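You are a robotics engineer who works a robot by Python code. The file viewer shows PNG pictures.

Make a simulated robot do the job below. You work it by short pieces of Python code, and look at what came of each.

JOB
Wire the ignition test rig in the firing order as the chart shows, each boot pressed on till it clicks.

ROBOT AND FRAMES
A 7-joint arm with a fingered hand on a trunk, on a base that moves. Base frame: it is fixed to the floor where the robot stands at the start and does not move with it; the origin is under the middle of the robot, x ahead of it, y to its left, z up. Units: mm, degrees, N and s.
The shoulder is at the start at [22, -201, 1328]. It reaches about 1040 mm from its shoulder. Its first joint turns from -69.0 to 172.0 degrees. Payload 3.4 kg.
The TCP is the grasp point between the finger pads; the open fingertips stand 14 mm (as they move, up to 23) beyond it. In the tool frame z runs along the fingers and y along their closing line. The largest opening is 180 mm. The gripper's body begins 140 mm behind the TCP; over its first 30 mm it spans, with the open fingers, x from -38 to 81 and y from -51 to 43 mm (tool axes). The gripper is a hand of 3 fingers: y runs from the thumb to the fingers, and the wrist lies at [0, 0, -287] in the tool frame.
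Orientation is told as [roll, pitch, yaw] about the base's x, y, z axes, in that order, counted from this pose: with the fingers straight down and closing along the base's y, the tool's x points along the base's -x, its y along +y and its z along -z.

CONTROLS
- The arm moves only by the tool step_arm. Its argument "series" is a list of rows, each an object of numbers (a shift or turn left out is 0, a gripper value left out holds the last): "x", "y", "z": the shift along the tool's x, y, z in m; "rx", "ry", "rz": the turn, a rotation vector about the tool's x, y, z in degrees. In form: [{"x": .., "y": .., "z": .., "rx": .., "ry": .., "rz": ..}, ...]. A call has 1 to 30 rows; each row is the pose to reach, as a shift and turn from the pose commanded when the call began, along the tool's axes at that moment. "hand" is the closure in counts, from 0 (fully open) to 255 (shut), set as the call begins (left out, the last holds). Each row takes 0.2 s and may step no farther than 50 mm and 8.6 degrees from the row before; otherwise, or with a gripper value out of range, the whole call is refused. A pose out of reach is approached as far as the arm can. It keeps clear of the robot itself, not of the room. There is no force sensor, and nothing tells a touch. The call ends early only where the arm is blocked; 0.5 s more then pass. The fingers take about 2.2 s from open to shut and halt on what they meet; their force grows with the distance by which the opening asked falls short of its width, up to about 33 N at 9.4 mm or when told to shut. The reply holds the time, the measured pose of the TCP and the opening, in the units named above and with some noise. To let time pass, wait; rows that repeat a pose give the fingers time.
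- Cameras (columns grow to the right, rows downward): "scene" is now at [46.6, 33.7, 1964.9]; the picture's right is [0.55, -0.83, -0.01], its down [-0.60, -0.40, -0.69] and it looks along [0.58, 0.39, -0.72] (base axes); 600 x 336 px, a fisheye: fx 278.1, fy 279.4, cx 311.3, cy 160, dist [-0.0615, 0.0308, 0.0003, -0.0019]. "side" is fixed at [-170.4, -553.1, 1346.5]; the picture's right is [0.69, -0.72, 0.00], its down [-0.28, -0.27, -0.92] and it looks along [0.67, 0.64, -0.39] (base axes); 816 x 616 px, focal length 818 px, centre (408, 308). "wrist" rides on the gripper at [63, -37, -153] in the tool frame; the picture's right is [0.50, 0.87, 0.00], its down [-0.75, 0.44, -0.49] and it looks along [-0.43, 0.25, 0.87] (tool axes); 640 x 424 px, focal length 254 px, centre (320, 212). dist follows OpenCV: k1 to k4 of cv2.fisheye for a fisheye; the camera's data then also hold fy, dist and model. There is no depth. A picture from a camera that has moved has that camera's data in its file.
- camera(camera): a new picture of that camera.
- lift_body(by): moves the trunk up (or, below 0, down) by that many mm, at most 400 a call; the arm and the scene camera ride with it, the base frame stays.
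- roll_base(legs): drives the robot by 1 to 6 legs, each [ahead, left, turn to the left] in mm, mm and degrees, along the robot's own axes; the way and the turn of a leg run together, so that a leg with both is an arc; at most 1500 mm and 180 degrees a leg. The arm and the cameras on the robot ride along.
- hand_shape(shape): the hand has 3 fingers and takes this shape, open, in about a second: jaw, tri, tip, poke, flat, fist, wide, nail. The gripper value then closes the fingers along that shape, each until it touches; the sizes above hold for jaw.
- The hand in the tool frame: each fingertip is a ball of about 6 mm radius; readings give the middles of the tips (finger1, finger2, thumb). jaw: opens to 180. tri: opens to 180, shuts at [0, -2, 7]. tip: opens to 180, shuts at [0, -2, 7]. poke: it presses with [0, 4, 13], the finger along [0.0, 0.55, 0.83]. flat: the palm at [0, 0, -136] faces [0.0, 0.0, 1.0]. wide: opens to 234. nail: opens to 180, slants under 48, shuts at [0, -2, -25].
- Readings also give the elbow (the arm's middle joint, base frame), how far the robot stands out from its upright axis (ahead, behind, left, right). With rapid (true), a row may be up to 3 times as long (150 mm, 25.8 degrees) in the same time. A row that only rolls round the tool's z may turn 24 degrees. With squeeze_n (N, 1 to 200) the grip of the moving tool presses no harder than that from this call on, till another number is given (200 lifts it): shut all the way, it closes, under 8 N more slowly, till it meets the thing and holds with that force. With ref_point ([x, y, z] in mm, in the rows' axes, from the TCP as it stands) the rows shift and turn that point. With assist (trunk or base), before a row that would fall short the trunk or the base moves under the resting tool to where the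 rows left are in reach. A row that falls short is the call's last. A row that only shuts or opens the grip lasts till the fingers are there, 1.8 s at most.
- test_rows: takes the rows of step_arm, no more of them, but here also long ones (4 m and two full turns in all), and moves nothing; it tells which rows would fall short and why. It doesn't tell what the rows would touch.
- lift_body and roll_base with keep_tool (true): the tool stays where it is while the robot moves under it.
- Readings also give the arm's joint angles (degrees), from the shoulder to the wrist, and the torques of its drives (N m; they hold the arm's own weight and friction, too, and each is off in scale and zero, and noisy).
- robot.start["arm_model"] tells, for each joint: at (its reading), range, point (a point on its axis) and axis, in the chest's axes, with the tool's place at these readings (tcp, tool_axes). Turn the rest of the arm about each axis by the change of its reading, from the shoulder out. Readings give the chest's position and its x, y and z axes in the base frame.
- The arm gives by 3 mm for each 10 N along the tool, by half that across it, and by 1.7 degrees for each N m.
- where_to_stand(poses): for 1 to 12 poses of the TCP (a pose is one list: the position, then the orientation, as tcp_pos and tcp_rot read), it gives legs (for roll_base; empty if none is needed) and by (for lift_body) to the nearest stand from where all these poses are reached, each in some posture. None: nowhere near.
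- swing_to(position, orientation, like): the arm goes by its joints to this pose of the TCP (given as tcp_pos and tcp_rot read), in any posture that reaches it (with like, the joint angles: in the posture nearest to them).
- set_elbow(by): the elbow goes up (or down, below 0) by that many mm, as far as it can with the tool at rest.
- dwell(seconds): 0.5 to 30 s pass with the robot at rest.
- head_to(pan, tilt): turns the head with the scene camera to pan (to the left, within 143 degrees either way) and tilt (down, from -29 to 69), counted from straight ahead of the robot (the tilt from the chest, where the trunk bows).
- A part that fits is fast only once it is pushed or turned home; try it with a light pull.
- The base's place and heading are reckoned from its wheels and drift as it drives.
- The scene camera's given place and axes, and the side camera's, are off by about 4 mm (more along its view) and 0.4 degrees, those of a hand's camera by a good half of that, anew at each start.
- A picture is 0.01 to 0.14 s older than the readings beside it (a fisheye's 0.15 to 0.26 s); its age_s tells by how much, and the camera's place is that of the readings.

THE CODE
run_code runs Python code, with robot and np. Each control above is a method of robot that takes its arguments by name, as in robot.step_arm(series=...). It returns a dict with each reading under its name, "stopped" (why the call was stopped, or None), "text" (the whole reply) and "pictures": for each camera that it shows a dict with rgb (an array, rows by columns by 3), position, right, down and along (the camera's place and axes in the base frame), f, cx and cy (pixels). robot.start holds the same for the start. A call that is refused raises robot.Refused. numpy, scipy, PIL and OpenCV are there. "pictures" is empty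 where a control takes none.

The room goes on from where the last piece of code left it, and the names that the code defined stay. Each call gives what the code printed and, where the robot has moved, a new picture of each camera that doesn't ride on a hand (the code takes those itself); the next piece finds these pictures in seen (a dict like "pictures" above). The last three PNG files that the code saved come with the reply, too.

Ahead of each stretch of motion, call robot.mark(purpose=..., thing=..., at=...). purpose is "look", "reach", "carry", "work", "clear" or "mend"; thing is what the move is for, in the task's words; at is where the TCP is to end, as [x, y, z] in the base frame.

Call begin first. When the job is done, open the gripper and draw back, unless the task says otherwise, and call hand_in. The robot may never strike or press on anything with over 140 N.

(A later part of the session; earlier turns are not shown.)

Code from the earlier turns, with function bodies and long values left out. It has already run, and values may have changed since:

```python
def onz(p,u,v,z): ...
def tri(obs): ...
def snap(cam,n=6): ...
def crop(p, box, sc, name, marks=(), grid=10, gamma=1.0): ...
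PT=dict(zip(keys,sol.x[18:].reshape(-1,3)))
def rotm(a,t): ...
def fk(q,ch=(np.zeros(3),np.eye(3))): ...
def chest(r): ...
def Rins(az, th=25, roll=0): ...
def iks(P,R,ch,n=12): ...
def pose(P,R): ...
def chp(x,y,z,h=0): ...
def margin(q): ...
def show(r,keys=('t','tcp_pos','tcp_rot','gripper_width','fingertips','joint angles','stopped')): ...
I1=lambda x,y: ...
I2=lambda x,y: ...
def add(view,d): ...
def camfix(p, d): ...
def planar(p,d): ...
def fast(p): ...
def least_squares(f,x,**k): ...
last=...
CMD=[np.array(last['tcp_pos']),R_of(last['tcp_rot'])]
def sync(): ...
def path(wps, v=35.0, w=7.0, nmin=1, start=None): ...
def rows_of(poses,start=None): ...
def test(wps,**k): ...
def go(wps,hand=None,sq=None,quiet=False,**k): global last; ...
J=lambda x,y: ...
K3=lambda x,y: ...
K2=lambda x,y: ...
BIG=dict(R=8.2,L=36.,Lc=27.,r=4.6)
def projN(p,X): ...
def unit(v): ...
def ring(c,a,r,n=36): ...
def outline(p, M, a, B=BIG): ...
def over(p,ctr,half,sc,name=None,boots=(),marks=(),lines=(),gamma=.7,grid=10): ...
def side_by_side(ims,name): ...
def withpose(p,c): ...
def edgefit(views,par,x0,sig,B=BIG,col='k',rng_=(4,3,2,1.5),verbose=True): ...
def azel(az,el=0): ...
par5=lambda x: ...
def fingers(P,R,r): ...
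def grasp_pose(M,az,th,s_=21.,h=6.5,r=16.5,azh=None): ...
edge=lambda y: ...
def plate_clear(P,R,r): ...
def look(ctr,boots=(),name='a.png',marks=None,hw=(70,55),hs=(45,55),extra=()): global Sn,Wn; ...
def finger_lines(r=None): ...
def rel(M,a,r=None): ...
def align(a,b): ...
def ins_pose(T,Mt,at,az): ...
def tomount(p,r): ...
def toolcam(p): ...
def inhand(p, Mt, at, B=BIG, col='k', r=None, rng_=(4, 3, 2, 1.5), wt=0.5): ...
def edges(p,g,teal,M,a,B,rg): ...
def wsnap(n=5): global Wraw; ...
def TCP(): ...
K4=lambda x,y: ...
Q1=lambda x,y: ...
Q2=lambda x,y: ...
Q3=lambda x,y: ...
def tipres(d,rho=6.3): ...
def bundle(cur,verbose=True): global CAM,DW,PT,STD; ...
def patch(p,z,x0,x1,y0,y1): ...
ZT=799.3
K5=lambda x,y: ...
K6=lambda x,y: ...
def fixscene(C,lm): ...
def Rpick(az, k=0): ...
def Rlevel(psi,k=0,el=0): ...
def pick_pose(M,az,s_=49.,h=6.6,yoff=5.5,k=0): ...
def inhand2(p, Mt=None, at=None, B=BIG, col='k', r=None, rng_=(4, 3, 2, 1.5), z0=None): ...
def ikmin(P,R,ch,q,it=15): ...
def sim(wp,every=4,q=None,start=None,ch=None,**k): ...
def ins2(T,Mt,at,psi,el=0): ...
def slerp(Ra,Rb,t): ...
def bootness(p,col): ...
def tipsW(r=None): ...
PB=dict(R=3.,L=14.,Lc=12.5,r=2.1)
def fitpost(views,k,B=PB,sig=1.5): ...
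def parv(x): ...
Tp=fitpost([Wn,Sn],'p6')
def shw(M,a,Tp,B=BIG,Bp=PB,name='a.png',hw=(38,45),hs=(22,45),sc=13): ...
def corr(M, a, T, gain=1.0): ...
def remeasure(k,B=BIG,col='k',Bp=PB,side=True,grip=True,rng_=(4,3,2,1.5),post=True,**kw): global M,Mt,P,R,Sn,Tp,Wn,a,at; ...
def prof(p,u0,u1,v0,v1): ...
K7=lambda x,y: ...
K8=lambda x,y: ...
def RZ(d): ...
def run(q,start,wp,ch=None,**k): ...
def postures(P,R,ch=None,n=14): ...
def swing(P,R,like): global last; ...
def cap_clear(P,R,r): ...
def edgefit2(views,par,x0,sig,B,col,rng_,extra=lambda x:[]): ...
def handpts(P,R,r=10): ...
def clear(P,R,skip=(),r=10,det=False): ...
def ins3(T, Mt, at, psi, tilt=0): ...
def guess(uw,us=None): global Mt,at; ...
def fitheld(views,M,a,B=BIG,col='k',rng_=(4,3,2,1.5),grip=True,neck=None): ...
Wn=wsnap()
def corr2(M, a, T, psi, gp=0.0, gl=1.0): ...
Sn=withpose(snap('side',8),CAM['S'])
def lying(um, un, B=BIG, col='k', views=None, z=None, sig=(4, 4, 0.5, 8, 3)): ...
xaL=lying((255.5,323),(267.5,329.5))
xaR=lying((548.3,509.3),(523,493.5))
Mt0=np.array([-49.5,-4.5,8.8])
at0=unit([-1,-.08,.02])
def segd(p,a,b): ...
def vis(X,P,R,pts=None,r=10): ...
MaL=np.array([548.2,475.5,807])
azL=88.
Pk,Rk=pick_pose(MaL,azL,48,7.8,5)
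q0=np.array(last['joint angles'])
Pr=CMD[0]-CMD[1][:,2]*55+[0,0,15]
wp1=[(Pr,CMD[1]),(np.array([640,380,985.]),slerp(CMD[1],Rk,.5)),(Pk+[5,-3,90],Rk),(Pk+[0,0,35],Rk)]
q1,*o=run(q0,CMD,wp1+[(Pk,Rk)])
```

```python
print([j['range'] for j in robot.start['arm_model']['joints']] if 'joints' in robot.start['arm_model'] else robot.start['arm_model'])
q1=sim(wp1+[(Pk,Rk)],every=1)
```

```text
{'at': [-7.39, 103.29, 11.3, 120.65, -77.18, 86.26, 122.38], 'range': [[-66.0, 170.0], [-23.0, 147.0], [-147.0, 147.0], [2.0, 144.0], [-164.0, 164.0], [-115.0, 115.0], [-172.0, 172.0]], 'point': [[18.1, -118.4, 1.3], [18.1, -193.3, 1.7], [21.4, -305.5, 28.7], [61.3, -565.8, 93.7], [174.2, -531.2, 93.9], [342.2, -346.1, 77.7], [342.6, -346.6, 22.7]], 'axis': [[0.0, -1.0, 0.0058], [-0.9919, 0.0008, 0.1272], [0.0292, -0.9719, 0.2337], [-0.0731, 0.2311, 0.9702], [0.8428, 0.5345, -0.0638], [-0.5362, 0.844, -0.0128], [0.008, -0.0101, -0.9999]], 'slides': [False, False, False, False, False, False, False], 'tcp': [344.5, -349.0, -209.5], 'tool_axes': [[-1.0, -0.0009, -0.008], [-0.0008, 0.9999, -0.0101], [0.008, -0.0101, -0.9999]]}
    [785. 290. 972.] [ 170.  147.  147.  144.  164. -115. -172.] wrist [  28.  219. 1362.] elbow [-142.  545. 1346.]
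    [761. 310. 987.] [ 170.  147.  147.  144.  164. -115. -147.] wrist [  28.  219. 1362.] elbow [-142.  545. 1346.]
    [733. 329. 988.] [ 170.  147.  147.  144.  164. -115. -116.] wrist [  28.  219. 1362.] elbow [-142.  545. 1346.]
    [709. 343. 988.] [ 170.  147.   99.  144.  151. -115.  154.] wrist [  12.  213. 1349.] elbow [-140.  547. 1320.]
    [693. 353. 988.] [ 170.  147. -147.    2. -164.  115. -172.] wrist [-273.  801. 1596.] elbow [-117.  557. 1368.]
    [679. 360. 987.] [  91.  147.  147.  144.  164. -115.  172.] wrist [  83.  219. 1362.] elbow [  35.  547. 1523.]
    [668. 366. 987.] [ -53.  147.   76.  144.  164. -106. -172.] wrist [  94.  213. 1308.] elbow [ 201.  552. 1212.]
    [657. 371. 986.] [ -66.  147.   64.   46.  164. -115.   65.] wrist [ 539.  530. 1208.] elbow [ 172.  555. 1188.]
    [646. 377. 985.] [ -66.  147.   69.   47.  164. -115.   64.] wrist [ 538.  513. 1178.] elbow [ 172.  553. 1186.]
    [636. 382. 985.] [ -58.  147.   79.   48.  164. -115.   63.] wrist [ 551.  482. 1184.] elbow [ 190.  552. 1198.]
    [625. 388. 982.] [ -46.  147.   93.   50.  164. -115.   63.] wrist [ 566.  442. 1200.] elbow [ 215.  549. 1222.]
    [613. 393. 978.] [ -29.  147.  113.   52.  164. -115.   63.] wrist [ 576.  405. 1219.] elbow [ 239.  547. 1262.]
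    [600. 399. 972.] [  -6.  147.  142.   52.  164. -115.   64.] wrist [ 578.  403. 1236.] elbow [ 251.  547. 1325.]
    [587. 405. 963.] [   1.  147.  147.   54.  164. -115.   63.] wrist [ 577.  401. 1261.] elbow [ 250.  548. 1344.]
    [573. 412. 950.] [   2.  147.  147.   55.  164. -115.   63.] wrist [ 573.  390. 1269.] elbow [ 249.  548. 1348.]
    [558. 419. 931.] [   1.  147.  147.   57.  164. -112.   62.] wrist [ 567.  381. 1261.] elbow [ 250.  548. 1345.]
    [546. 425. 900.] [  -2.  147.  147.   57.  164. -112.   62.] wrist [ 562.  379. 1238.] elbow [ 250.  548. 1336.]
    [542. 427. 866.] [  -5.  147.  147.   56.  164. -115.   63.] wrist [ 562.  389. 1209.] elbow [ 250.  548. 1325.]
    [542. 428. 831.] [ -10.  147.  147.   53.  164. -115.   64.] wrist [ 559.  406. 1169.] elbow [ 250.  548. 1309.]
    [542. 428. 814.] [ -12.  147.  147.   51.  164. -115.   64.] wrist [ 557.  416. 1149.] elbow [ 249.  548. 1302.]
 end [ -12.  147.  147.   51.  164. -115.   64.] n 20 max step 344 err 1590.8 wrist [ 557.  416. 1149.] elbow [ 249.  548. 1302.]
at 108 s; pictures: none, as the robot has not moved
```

```python
q0=np.array(robot.start['arm_model']['at'])
qn=lambda: np.array(last['joint angles'])
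print(fk(qn(),chest(last))[0],last['tcp_pos'])
q1=sim(wp1+[(Pk,Rk)],every=3)
for psi in (-36,-28,-20,-12,-4,4,70):
    Ph,Rh=ins3(PT['t2']+[0,0,12],Mt0,at0,psi,11)
    wp2=[(Pk+[0,-2,50],Rk),(np.array([610,370,950.]),slerp(Rk,Rh,.4)),(np.array([720,270,1000.]),slerp(Rk,Rh,.9)),(Ph,Rh)]
    q2,mg,mx,me,q6,pts=run(q1,(Pk,Rk),wp2)
    print(psi,q2.round(),round(mg),round(mx),round(me,1),round(q6),'vis',vis(PT['t2']+[0,0,12],Ph,Rh,pts),vis(PT['t2']+[0,0,-5],Ph,Rh),vis(PT['t2']+[0,0,4],Ph-[0,0,8],Rh))
```

```text
[795.6 286.7 964.2] [796.2, 279.7, 960.2]
    [785. 290. 972.] [  76.    7. -128.   73.   17. -100. -139.] wrist [ 565.  469. 1020.] elbow [ 424.  193. 1212.]
    [709. 343. 988.] [  75.    6. -118.   86.   23. -113. -136.] wrist [ 507.  530. 1072.] elbow [ 424.  204. 1212.]
    [668. 366. 987.] [  76.    7. -107.   91.   38. -115. -127.] wrist [ 514.  549. 1146.] elbow [ 428.  202. 1225.]
    [636. 382. 985.] [  76.   10.  -95.   95.   50. -115. -118.] wrist [ 535.  532. 1208.] elbow [ 427.  182. 1226.]
    [600. 399. 972.] [  71.   14.  -83.  100.   58. -112. -110.] wrist [ 550.  491. 1239.] elbow [ 416.  151. 1203.]
    [558. 419. 931.] [  62.   20.  -74.  105.   63. -104. -102.] wrist [ 551.  435. 1217.] elbow [ 387.  111. 1159.]
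    [542. 428. 831.] [  54.   21.  -78.  100.   56.  -94. -103.] wrist [ 541.  428. 1119.] elbow [ 359.  109. 1114.]
 end [  53.   20.  -78.   99.   55.  -92. -104.] n 20 max step 6 err 5.6 wrist [ 541.  428. 1101.] elbow [ 355.  111. 1108.]
-36 [  82.   17. -131.   86.   16.  -97. -137.] 1 5 0.0 94 vis (np.float64(19.0), 175) 31.3 18.8
-28 [  82.   22. -133.   91.    8.  -92. -138.] 3 6 0.0 92 vis (np.float64(16.1), 160) 28.1 15.9
-20 [  83.   27. -134.   94.   -1.  -85. -138.] 5 6 0.0 85 vis (np.float64(12.5), 144) 25.0 12.4
-12 [  83.   32. -134.   96.  -10.  -78. -139.] 7 6 0.0 78 vis (np.float64(8.8), 126) 21.8 8.6
-4 [  82.   38. -133.   96.  -20.  -69. -139.] 9 7 0.0 69 vis (np.float64(5.4), 106) 17.3 5.2
4 [  81.   43. -130.   94.  -31.  -58. -138.] 11 8 0.0 58 vis (np.float64(0.5), 85) 10.5 0.3
70 [  51.   24.  -25.   21.  -63.   81. -172.] 0 21 30.9 5 vis (np.float64(20.2), -26) 34.6 19.5
at 108 s; pictures: none, as the robot has not moved
```

```python
def lean(R,psi,el):
    # the same pose with its z turned (shortest way) to heading psi, el degrees down
    return align(R[:,2],azel(psi,-el))@R
for ym,ps in ((380,-39),(340,-20),(320,-10),(330,0)):
    wp1=[(Pr,CMD[1]),(np.array([650,ym,985.]),lean(slerp(CMD[1],Rk,.5),ps,50)),(Pk+[5,-6,90],Rk),(Pk+[0,0,35],Rk)]
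    q1,*o=run(qn(),CMD,wp1);print(q1.round(),np.round(o[:4],1),max(abs(run(qn(),CMD,wp1[:2])[0][5]),0))
q1=sim(wp1,every=2)
print(test(wp1))
```

```text
[  51.   20.  -72.  101.   54.  -99. -105.] [ 3.7  5.3  0.  98.9] 110.68619132674027
[  60.   22.  -83.  102.   62.  -91. -100.] [ 6.5  8.   0.  91. ] 96.86070890541592
[ 66.  23. -89. 103.  66. -86. -97.] [ 6.9  9.9  0.  85.2] 87.15919209499735
[ 69.  23. -94. 103.  68. -83. -96.] [ 7.2  9.7  0.  77.2] 79.26569257673016
    [785. 291. 972.] [  76.    7. -128.   73.   18. -100. -139.] wrist [ 565.  470. 1020.] elbow [ 423.  194. 1211.]
    [732. 319. 988.] [  77.   10. -124.   88.   17. -108. -137.] wrist [ 507.  487. 1052.] elbow [ 425.  175. 1223.]
    [707. 322. 988.] [  78.   19. -120.  102.   15. -103. -132.] wrist [ 474.  452. 1097.] elbow [ 419.  120. 1235.]
    [690. 324. 987.] [  79.   27. -116.  111.   15.  -95. -128.] wrist [ 460.  411. 1135.] elbow [ 403.   68. 1243.]
    [675. 325. 986.] [  78.   35. -111.  118.   17.  -86. -125.] wrist [ 456.  370. 1167.] elbow [ 381.   22. 1247.]
    [658. 328. 985.] [  77.   40. -105.  122.   24.  -79. -122.] wrist [ 461.  337. 1194.] elbow [ 361.   -9. 1250.]
    [636. 336. 983.] [  77.   42. -100.  124.   36.  -77. -117.] wrist [ 474.  329. 1219.] elbow [ 356.  -17. 1254.]
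    [612. 354. 974.] [  78.   39.  -95.  122.   49.  -81. -111.] wrist [ 491.  346. 1234.] elbow [ 369.    0. 1254.]
    [585. 379. 958.] [  77.   34.  -92.  117.   61.  -84. -104.] wrist [ 514.  375. 1236.] elbow [ 386.   30. 1249.]
    [558. 409. 929.] [ 75.  27. -90. 110.  71. -87. -98.] wrist [ 539.  408. 1216.] elbow [ 400.   67. 1234.]
    [542. 427. 867.] [ 70.  24. -93. 104.  69. -84. -96.] wrist [ 543.  426. 1154.] elbow [ 399.   91. 1201.]
 end [ 69.  23. -94. 103.  68. -83. -96.] n 22 max step 10 err 0.0 wrist [ 541.  428. 1136.] elbow [ 397.   94. 1193.]
every row is in reach
fingertips at the last pose, as now bent (base frame): [[534.0, 419.0, 841.0], [535.0, 434.0, 841.0], [550.0, 427.0, 841.0]]
None
at 108 s; pictures: scene, side
```

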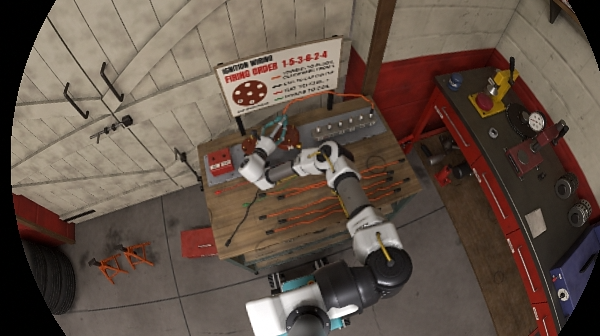

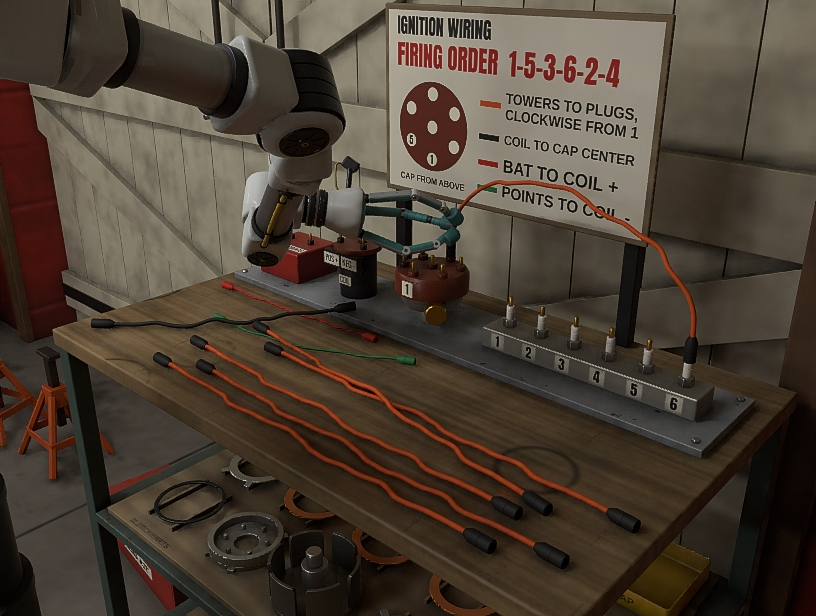

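```python
robot.mark(purpose='clear',thing='orange lead at tower 6',at=Pr.round().tolist())
go([(CMD[0]-[0,0,2],CMD[1])],hand=220,nmin=3)
go([(Pr,CMD[1])],v=25)
def seated(k,B=BIG,col='k',Bp=PB,T=None,views=None,name='a.png'):
    global Wn,Sn
    Wn=wsnap();Sn=withpose(snap('side',8),CAM['S']);T=PT[k] if T is None else T
    x=edgefit2(views or [Wn,Sn],parv,np.r_[T+[0,0,-12.5],0,0],[1.5,1.5,3,.05,.05],B,col,(3,2,1.5));M_,a_=parv(x)
    print('seated',k,M_-T,a_*100);shw(M_,a_,T,B,Bp,name=name);return M_,a_
seated('t6',T=Tp)
```

```text
t 109.5 n 3 tcp [797.4, 280.0, 962.2] err [ 0.9 -0.6  0. ] [ 0.1 -0.1 -0.3] w 25.7 tips [[18.4, 9.8, 7.7], [-15.6, 8.9, 6.7], [0.5, -18.9, 7.3]] q [  75.    6. -128.   70.   18.  -98. -139.]
t 110.9 n 4 tcp [755.2, 313.5, 989.5] err [ 0.8 -1.3  1.1] [ 0.1 -0.1 -0.2] w 25.6 tips [[16.2, 9.1, 7.4], [-15.9, 10.3, 7.5], [0.5, -18.9, 7.3]] q [  76.    6. -126.   79.   18. -107. -139.]
edges [68, 52] res 0.55 seated t6 [  0.9   0.7 -12.1] [   2.4    1.5 -100. ]
at 111 s; pictures: scene, side, a.png
```

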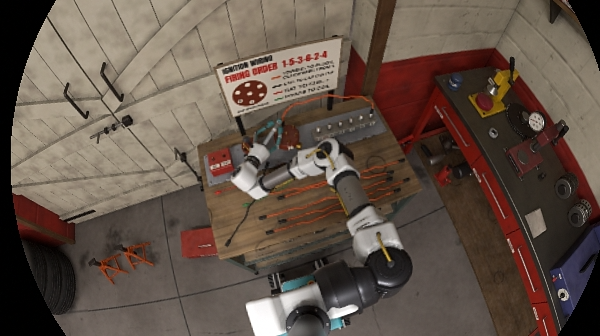

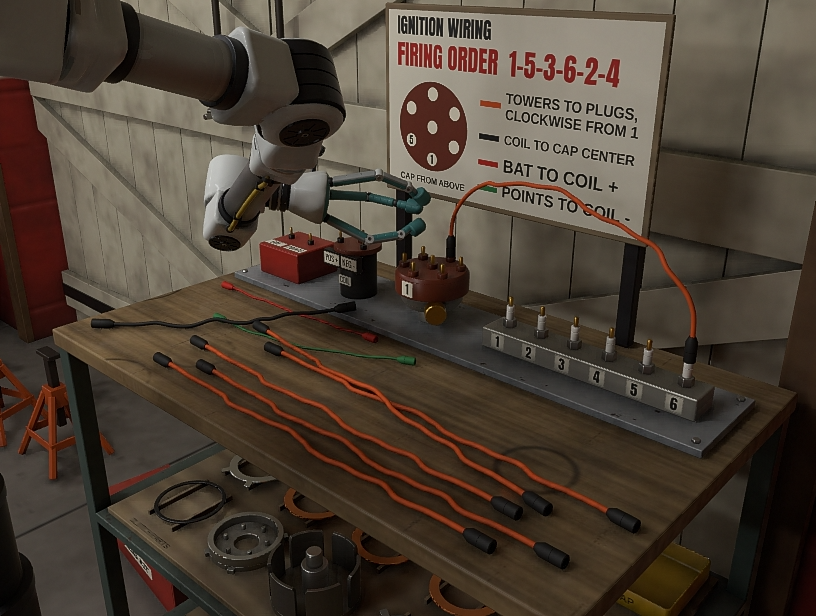

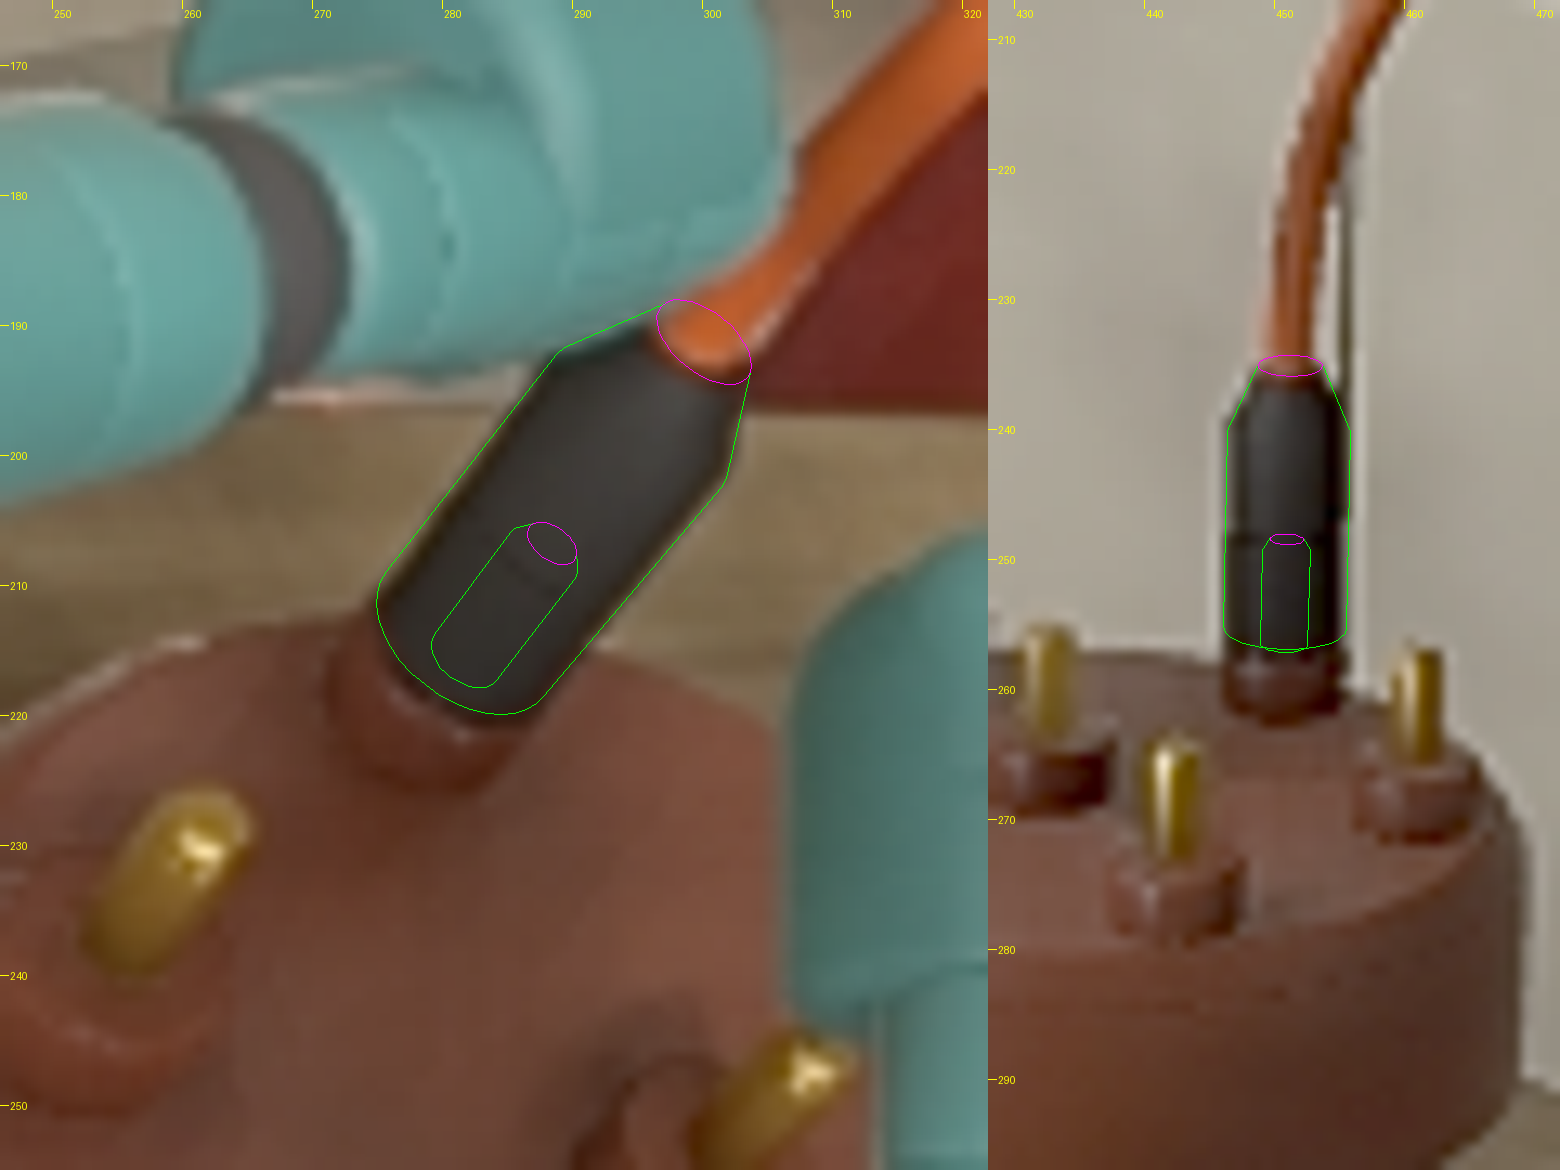

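```python
robot.mark(purpose='reach',thing='orange lead for tower 2',at=Pk.round().tolist())
wp1=[(np.array([650,340,985.]),lean(slerp(CMD[1],Rk,.5),-20,50)),(Pk+[5,-6,90],Rk),(Pk+[0,0,28],Rk)]
go(wp1,hand=217,v=40,w=8)
Wn=wsnap();Sn=withpose(snap('side',6),CAM['S'])
x=edgefit2([Wn],par5,np.r_[MaL,azL,0],[4,4,.5,8,3],BIG,'k',(5,4,3,2,1.5));print(x)
look(MaL-azel(azL)*30,boots=[(*par5(x),BIG)])
```

```text
t 114.8 n 17 tcp [540.9, 430.5, 841.8] err [-0.6  2.8 -0.4] [ 0.2  0.3 -0.1] w 27.3 tips [[16.6, 10.5, 7.1], [-17.7, 9.1, 7.0], [0.5, -20.2, 7.1]] q [  59.   21.  -82.  101.   60.  -92. -100.]
edges [52] res 0.4 [550.2 474.2 807.   82.6   0.8]
at 115 s; pictures: scene, side, a.png
```

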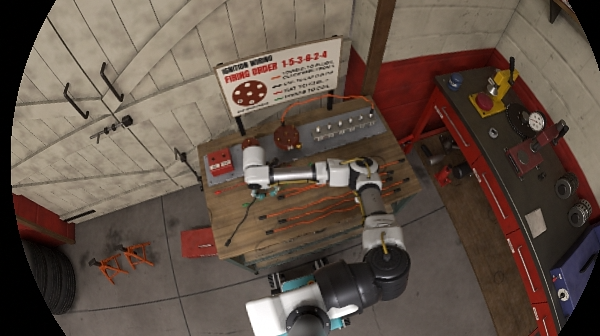

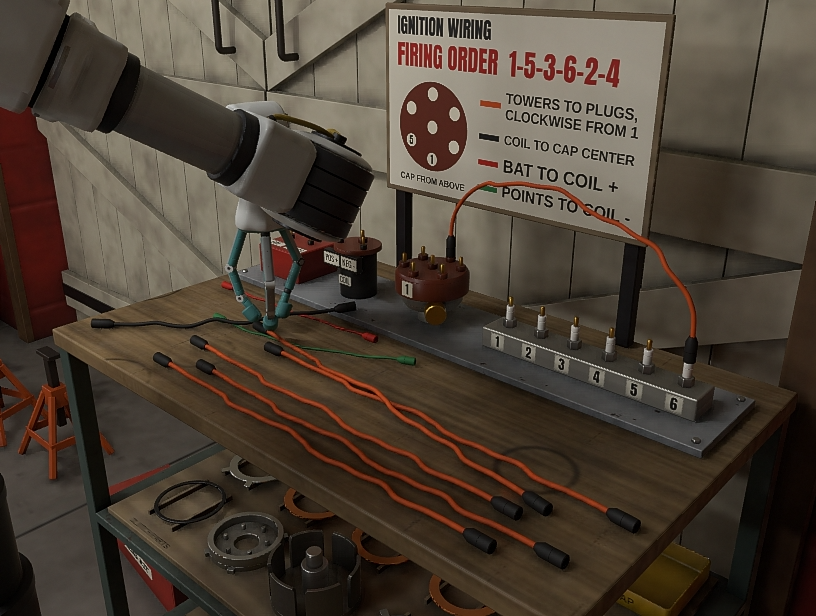

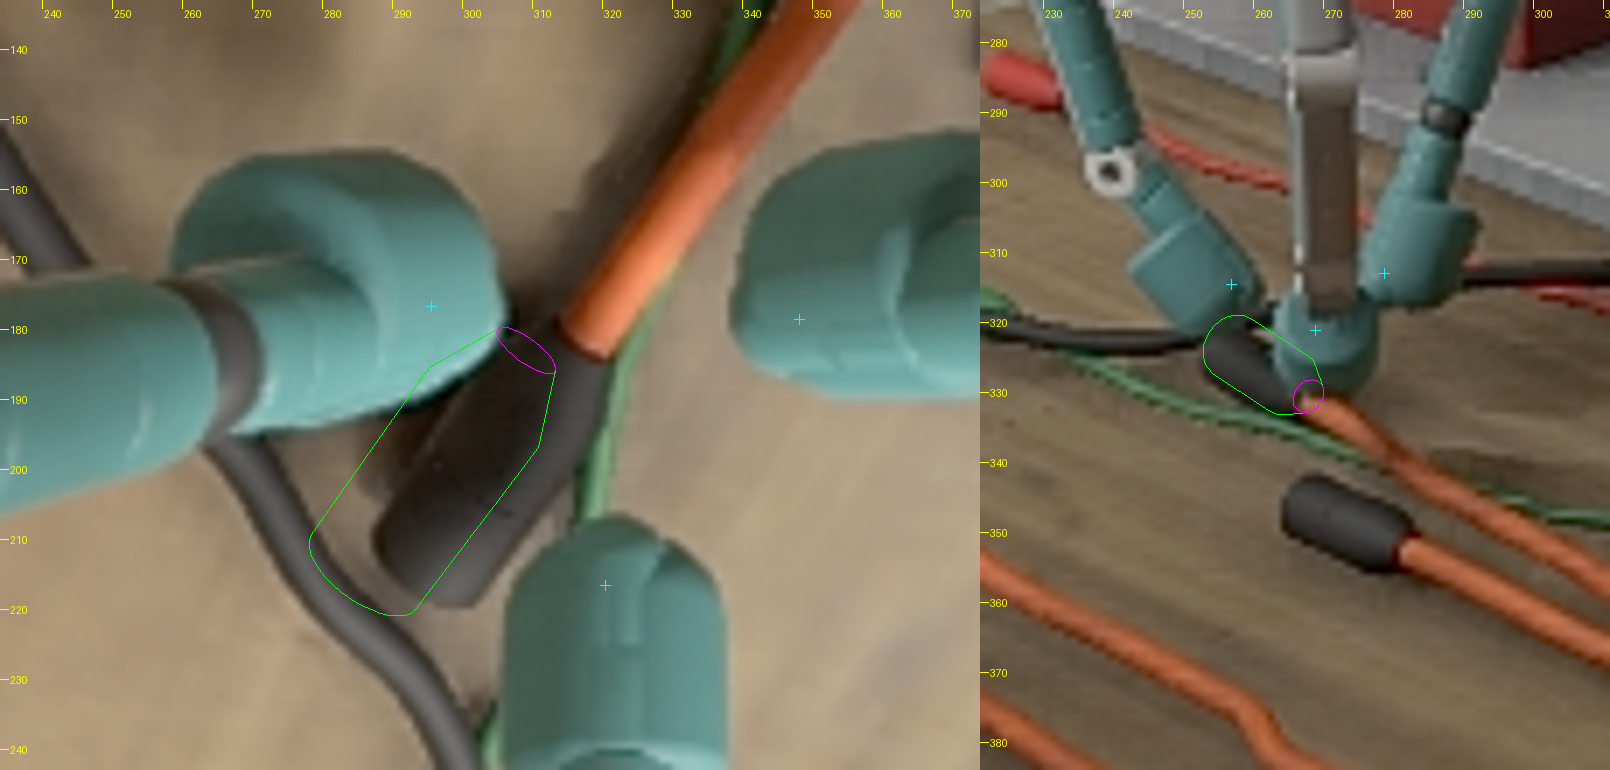

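```python
def lyw(un,um,B=BIG,col='k',z=None,fit=True,zn=None):
    z=ZT+B['R'] if z is None else z
    n=onz(Wn,*un,z if zn is None else zn);m=onz(Wn,*um,z);d=m-n;az=np.degrees(np.arctan2(d[1],d[0]));x=np.r_[n+azel(az)*B['L'],az,0];x[2]=z
    print('neck',n,'mouth',m,'len',np.linalg.norm(d).round(1),'az',az.round(1))
    if fit: x=edgefit2([Wn],par5,x,[1.5,1.5,.5,3,2],B,col,(2,1.5));print(x)
    return x
print(tri([(Wn,317.5,181),(Sn,268,330.2)]))
x=lyw((317.5,181),(295,213.5))
for uv in [(330,158),(340,142.5)]: print(onz(Wn,*uv,ZT+7.3))
look(x[:3]-azel(azL)*30,boots=[(*par5(x),BIG)]);print(TCP()[0]-CMD[0])
```

```text
(array([541.5, 433.4, 810.6]), [array([0., 0.]), array([0., 0.])])
neck [540.8 434.7 807. ] mouth [544.  469.9 807. ] len 35.3 az 84.8
edges [77] res 0.18 [544.1 470.  807.1  83.9  -0.6]
[541.  414.  806.6]
[540.1 400.4 806.6]
[-1.2  1.   1.3]
at 115 s; pictures: a.png
```

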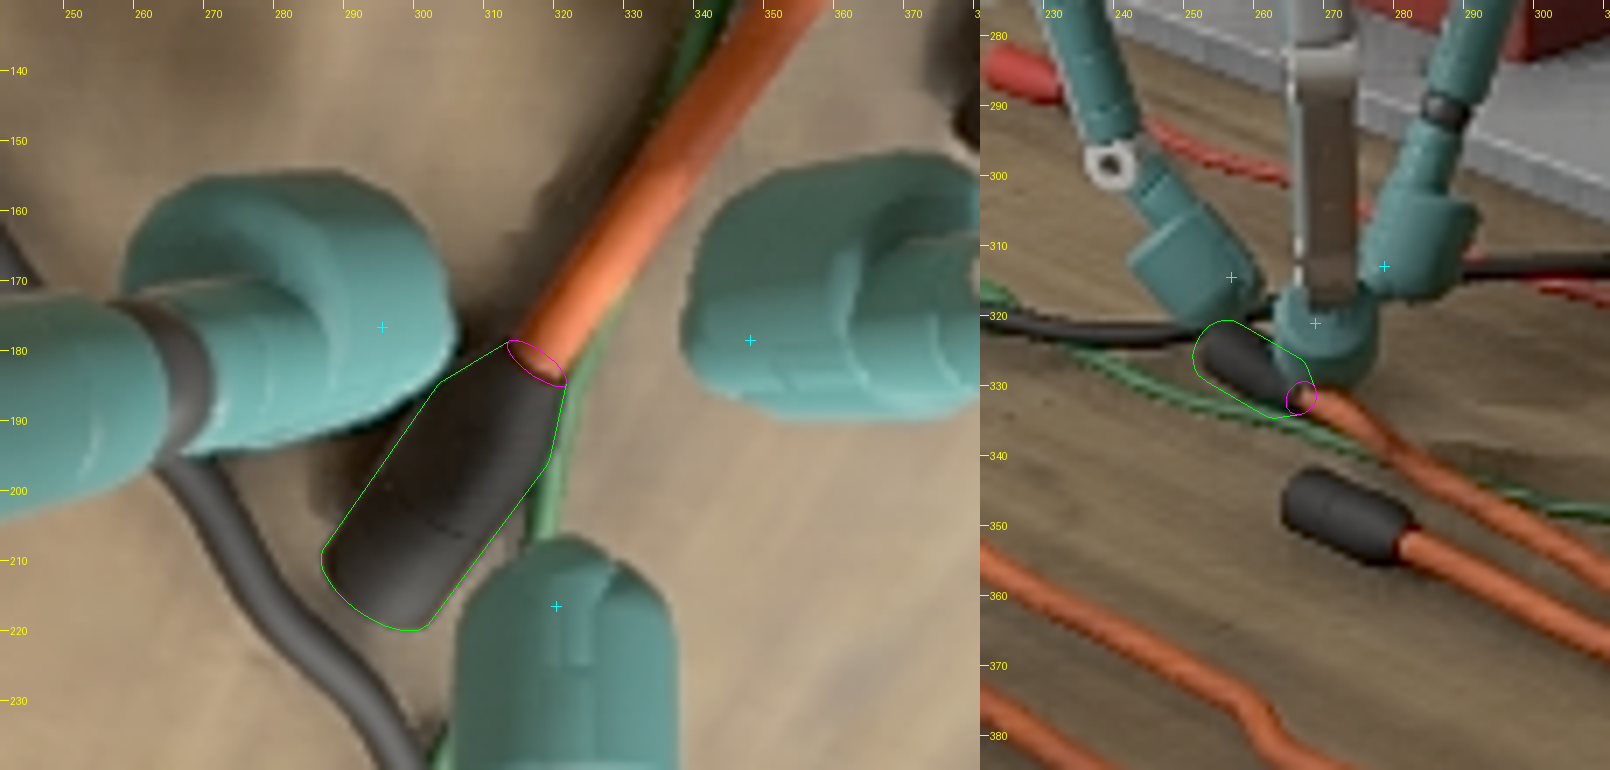

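```python
def pick(x,az=None,s_=48,h=7.8,yoff=5.,sq=8,B=BIG):
    global Pk,Rk
    az=x[3] if az is None else az
    n=x[:3]-azel(x[3])*B['L'];Pk,Rk=pick_pose(n+azel(az)*B['L'],az,s_,h,yoff)
    E=TCP()[0]-CMD[0];print('err',E);Pk=Pk-E
    go([(Pk+[0,0,14],Rk),(Pk,Rk)],v=12,nmin=3)
pick(x,az=87,h=8.2)
look(x[:3]-azel(azL)*40,boots=[(*par5(x),BIG)]);print(tipsW(),last['joint torques'])
```

```text
err [-1.2  1.   1.3]
t 116.0 n 4 tcp [535.0, 420.6, 814.7] err [-0.9 -0.8  1.4] [ 0.4  0.2 -0.2] w 27.3 tips [[16.6, 10.5, 7.1], [-17.7, 9.1, 7.0], [0.5, -20.2, 7.1]] q [  56.   22.  -83.  100.   58.  -89. -100.]
[[523.4 403.  808.7]
 [526.7 437.2 809. ]
 [554.9 417.4 808.7]] [19.96, -2.3, 7.27, 2.62, -1.07, 0.02, -0.17]
at 116 s; pictures: scene, side, a.png
```

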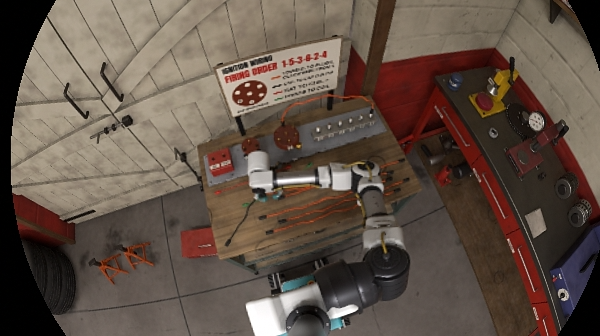

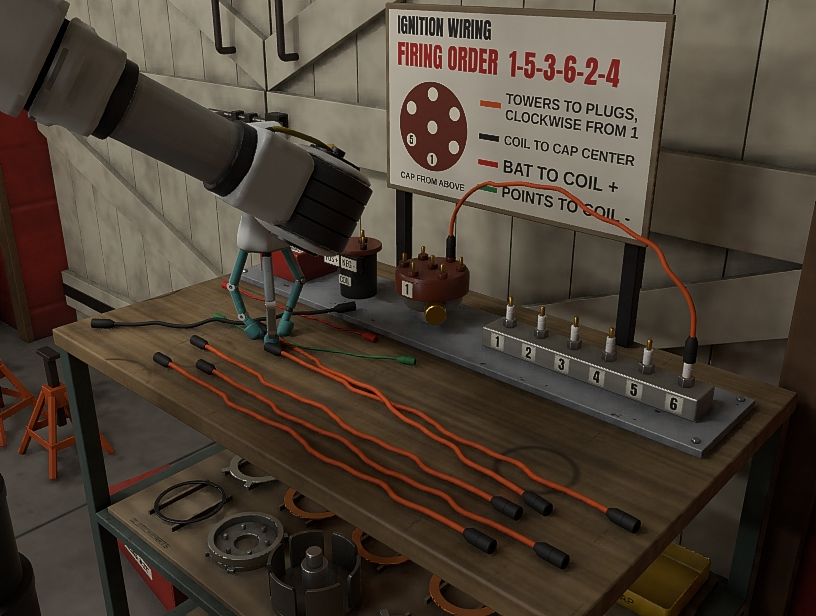

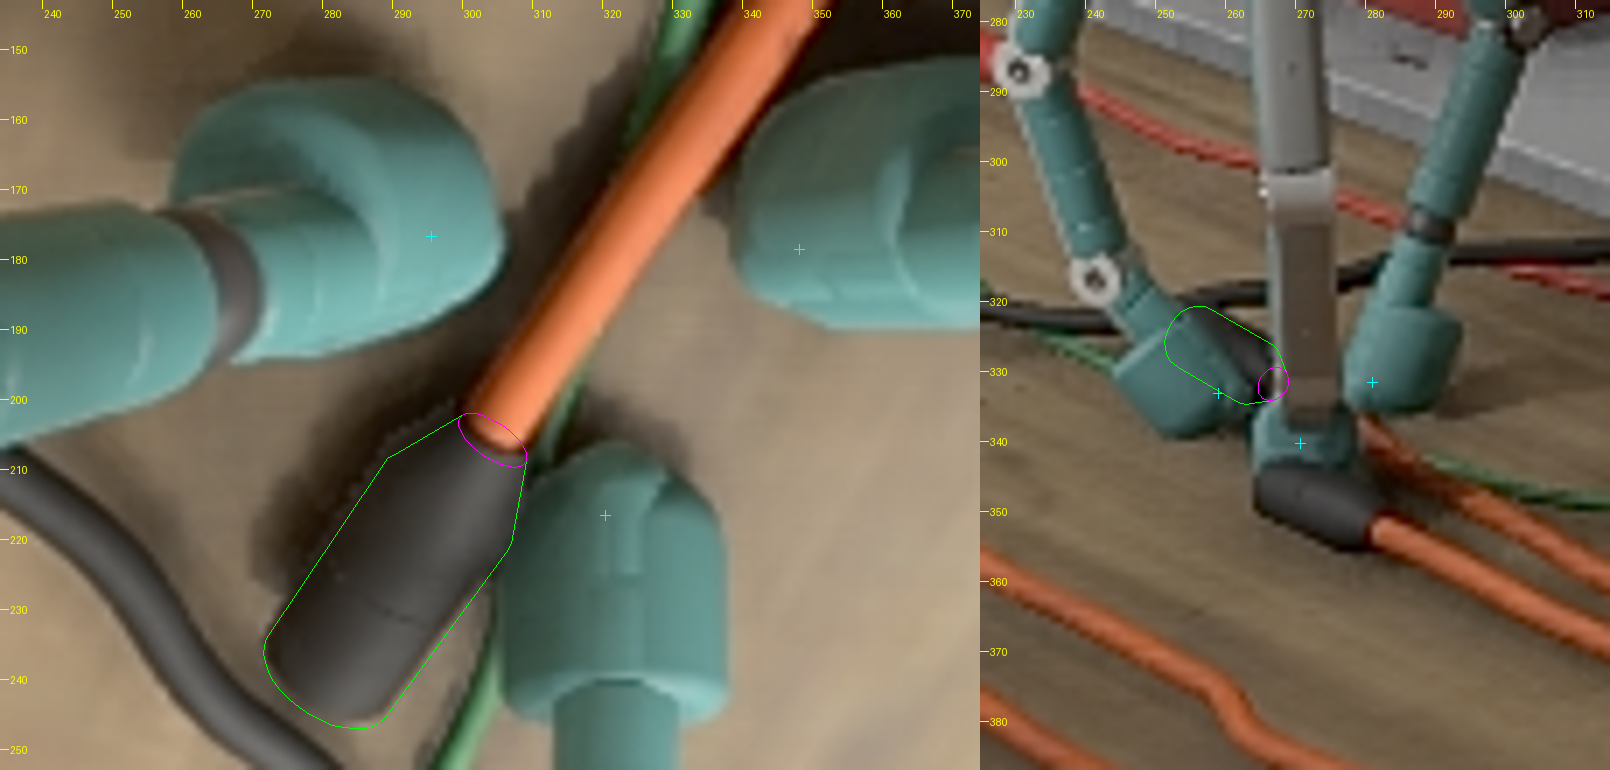

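```python
go([(CMD[0]+[0.5,1.5,-1.7],CMD[1])],hand=255,sq=8,nmin=9)
Wn=wsnap();Mt,at=inhand2(Wn);P,R=TCP();print(P-CMD[0],last['joint torques'])
look(P+R@Mt*.5,boots=[(P+R@Mt,R@at,BIG)])
```

```text
t 118.0 n 9 tcp [537.3, 421.8, 815.7] err [ 0.9 -1.1  4.1] [ 0.4  0.1 -0.2] w 4.7 tips [[9.6, 6.4, 7.4], [-10.6, 6.9, 7.8], [-0.2, -8.5, 8.2]] q [  56.   21.  -83.  100.   58.  -89. -100.]
edges [76] res 0.17 in hand: mouth [-49.4  -3.5   7.7] axis [-99.9  -4.7   2. ] at grip [ 0.  -1.2  6.7]
[ 0.7 -2.1  4.1] [16.84, -2.8, 5.23, 2.01, -0.54, 0.17, -0.17]
at 118 s; pictures: scene, side, a.png
```

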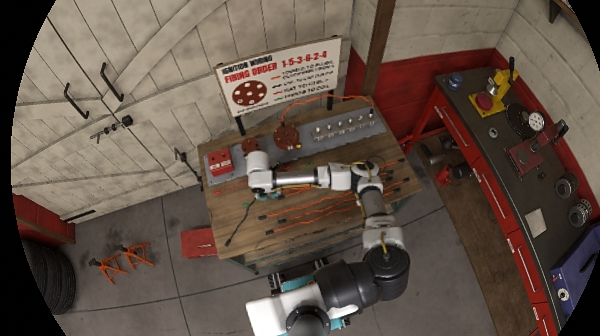

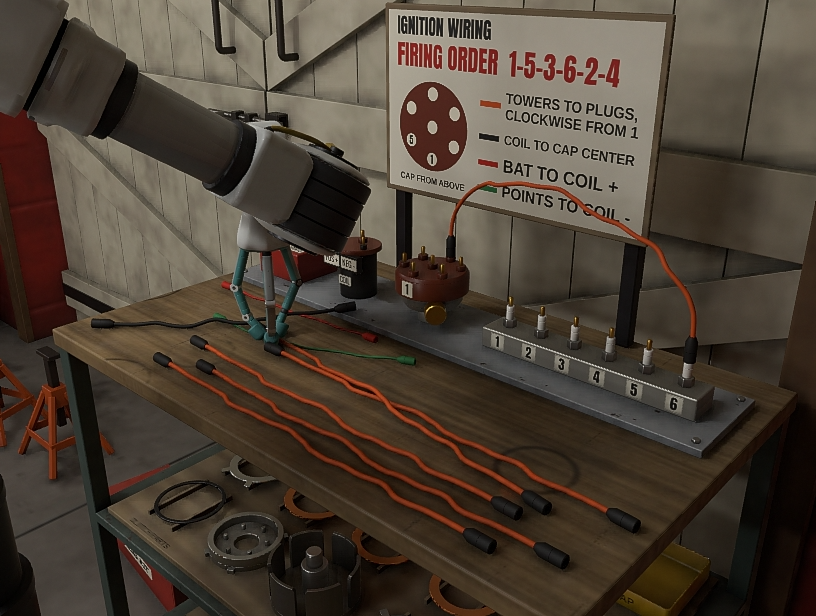

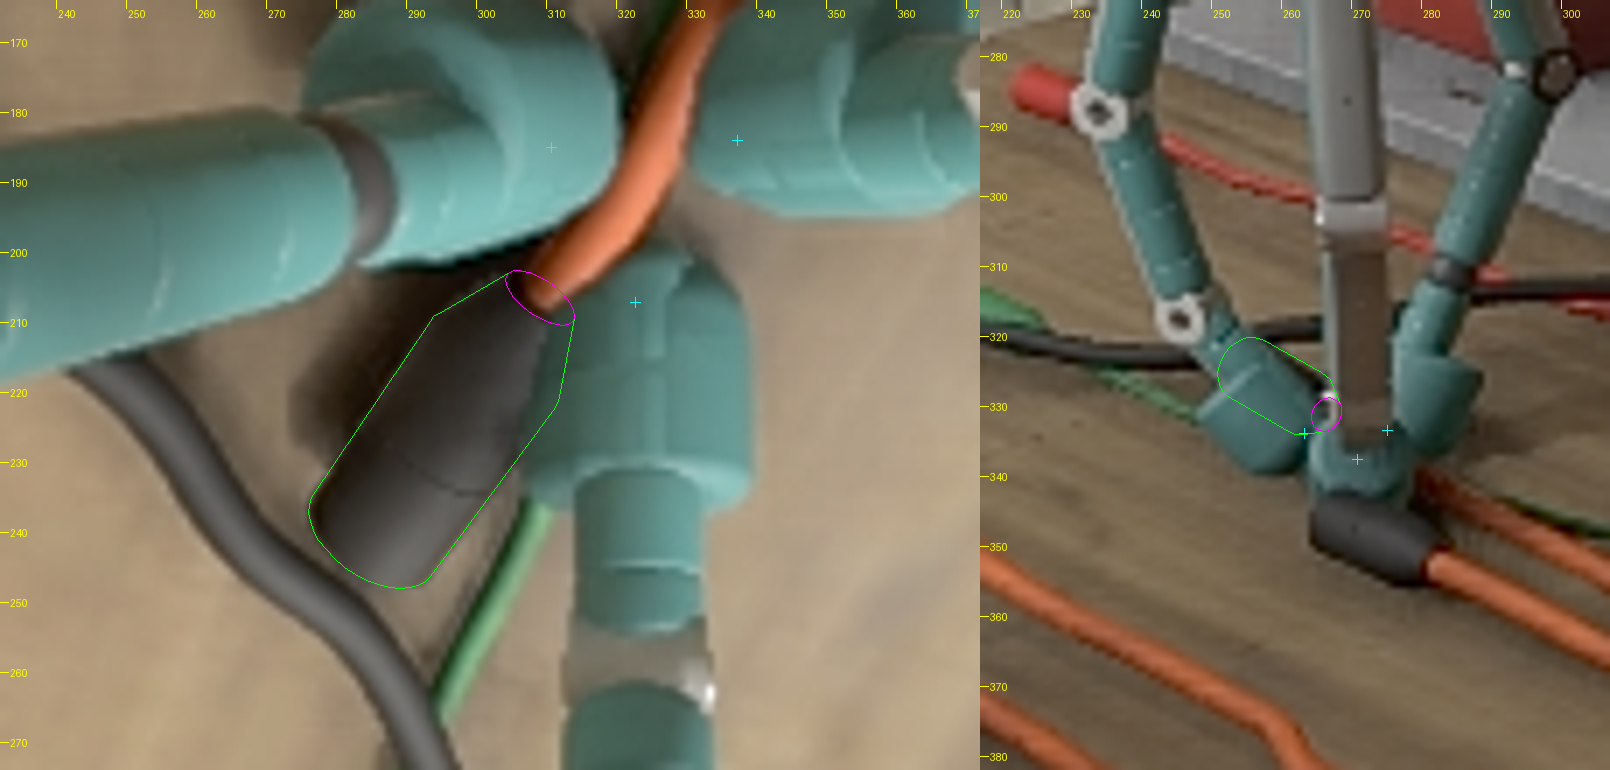

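```python
Ph,Rh=ins3(PT['t2']+[0,0,13],Mt0,at0,-13,10)
robot.mark(purpose='carry',thing='orange lead boot to tower 2',at=Ph.round().tolist())
Pk,Rk=CMD[0].copy(),CMD[1].copy()
go([(Pk+[3,-4,45],Rk)],v=15)
Wn=wsnap();Mt,at=inhand2(Wn,Mt,at);P,R=TCP()
look(P+R@Mt*.5,boots=[(P+R@Mt,R@at,BIG)])
Ph,Rh=ins3(PT['t2']+[0,0,13],Mt,at,-13,10)
wp2=[(np.array([600,360,945.]),lean(slerp(Rk,Rh,.35),-25,62)),(np.array([715,265,998.]),slerp(Rk,Rh,.88)),(Ph,Rh)]
sim(wp2,every=3);print(min((clear(p,r)[0][::-1] for p,r in path(wp2))))
```

```text
t 119.6 n 5 tcp [539.5, 420.3, 856.0] err [ 0.1  1.4 -0.6] [ 0.4  0.2 -0.2] w 4.4 tips [[10.3, 6.7, 8.1], [-10.6, 6.9, 7.8], [-0.1, -9.1, 7.7]] q [ 59.  22. -81. 104.  61. -93. -99.]
edges [80] res 0.31 in hand: mouth [-48.4  -2.8   7. ] axis [-99.9  -3.9   0.7] at grip [ 0.  -0.9  6.7]
    [544. 414. 866.] [  60.   24.  -81.  105.   60.  -94. -100.] wrist [ 534.  421. 1153.] elbow [ 374.   90. 1148.]
    [575. 383. 918.] [  66.   26.  -87.  113.   51.  -98. -108.] wrist [ 500.  422. 1192.] elbow [ 384.   74. 1182.]
    [608. 352. 952.] [  71.   28.  -95.  117.   39.  -99. -117.] wrist [ 472.  416. 1196.] elbow [ 388.   59. 1207.]
    [640. 323. 976.] [  75.   29. -105.  117.   27. -101. -125.] wrist [ 452.  413. 1173.] elbow [ 393.   56. 1227.]
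    [676. 292. 993.] [  79.   29. -117.  114.   13.  -99. -133.] wrist [ 446.  394. 1131.] elbow [ 395.   51. 1243.]
    [738. 253. 995.] [  81.   32. -129.  104.   -4.  -89. -138.] wrist [ 473.  335. 1070.] elbow [ 390.   35. 1255.]
 end [  81.   31. -133.   94.  -11.  -80. -137.] n 18 max step 7 err 0.0 wrist [ 507.  298. 1035.] elbow [ 390.   35. 1253.]
(26.3, 't4')
at 120 s; pictures: scene, side, a.png
```

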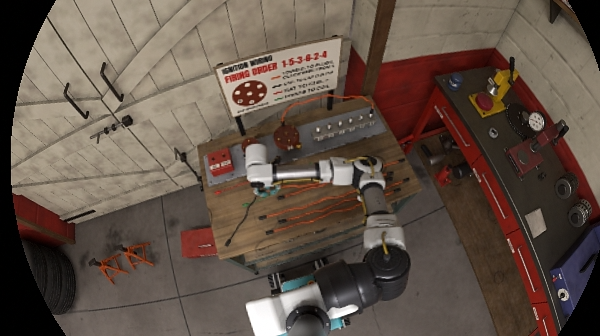

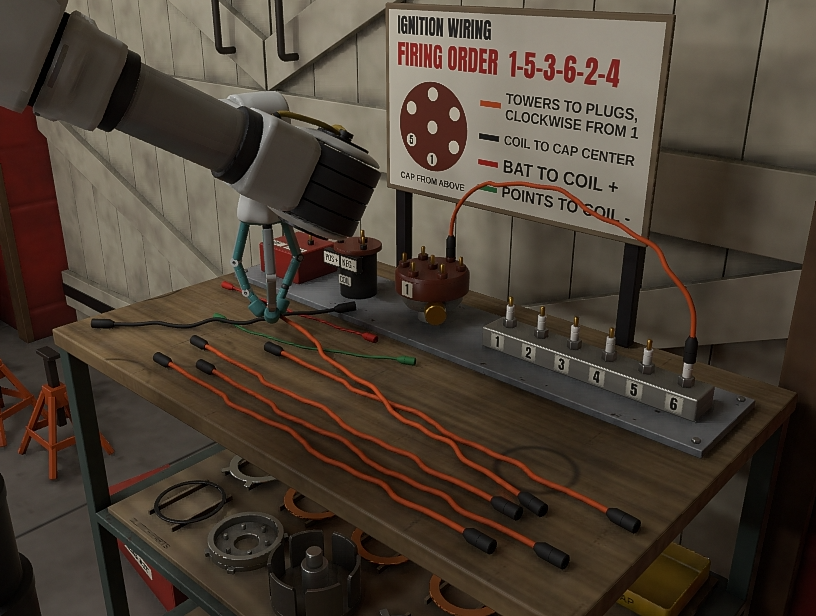

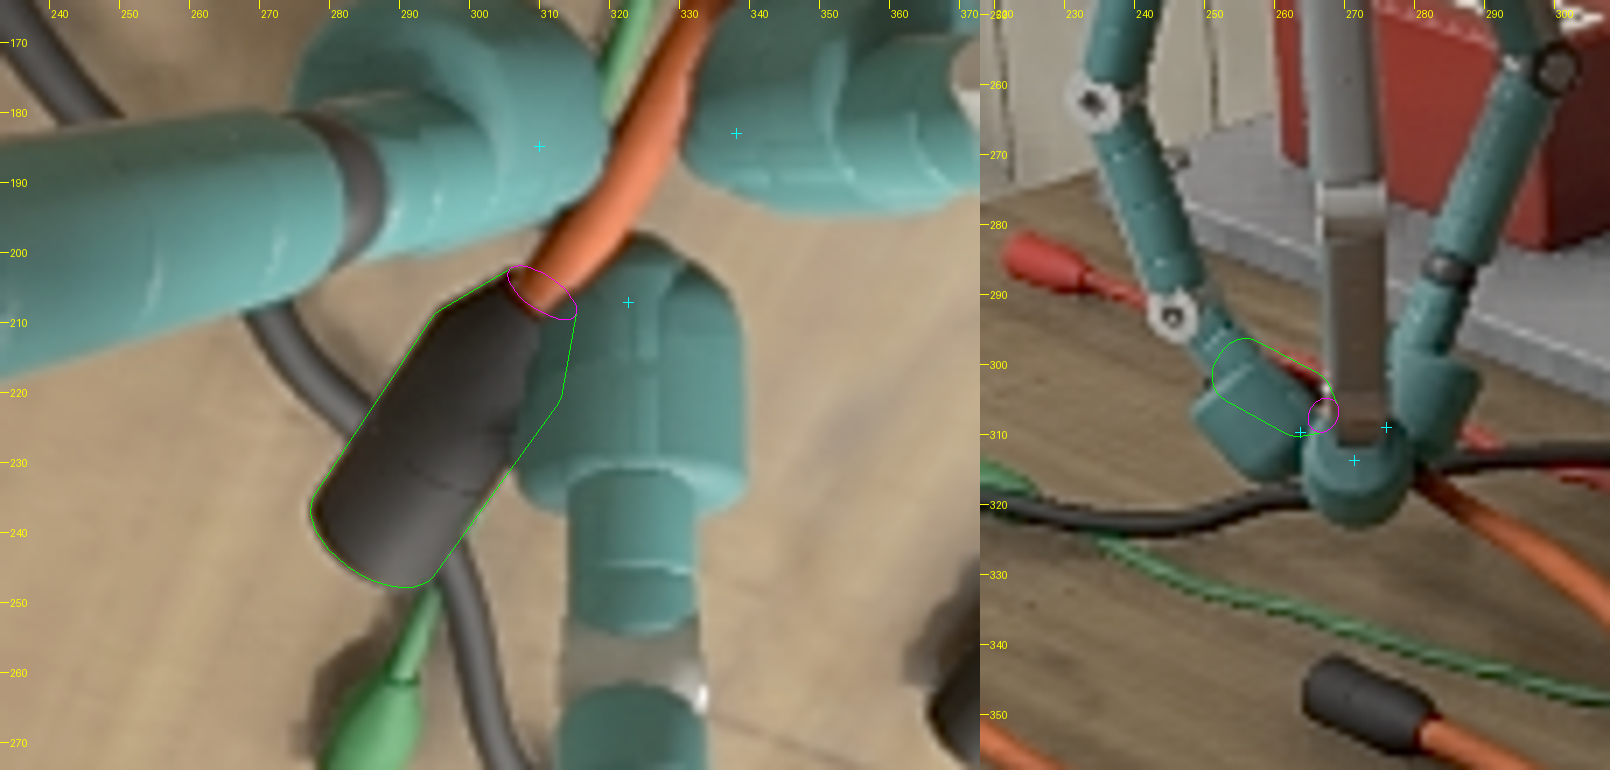

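```python
go(wp2,v=30,w=6)
Wn=wsnap();Sn=withpose(snap('side',6),CAM['S']);P,R=TCP();M,a=P+R@Mt,R@at;Tp=PT['t2'].copy()
shw(M,a,Tp)
```

```text
t 125.0 n 20 tcp [780.2, 233.1, 984.3] err [-2.2 -1.4  0.9] [0.2 0.1 0.2] w 3.4 tips [[9.3, 8.5, 8.0], [-10.3, 5.3, 7.8], [0.1, -8.6, 7.5]] q [  77.   33. -126.   94.  -14.  -80. -142.]
at 126 s; pictures: scene, side, a.png
```

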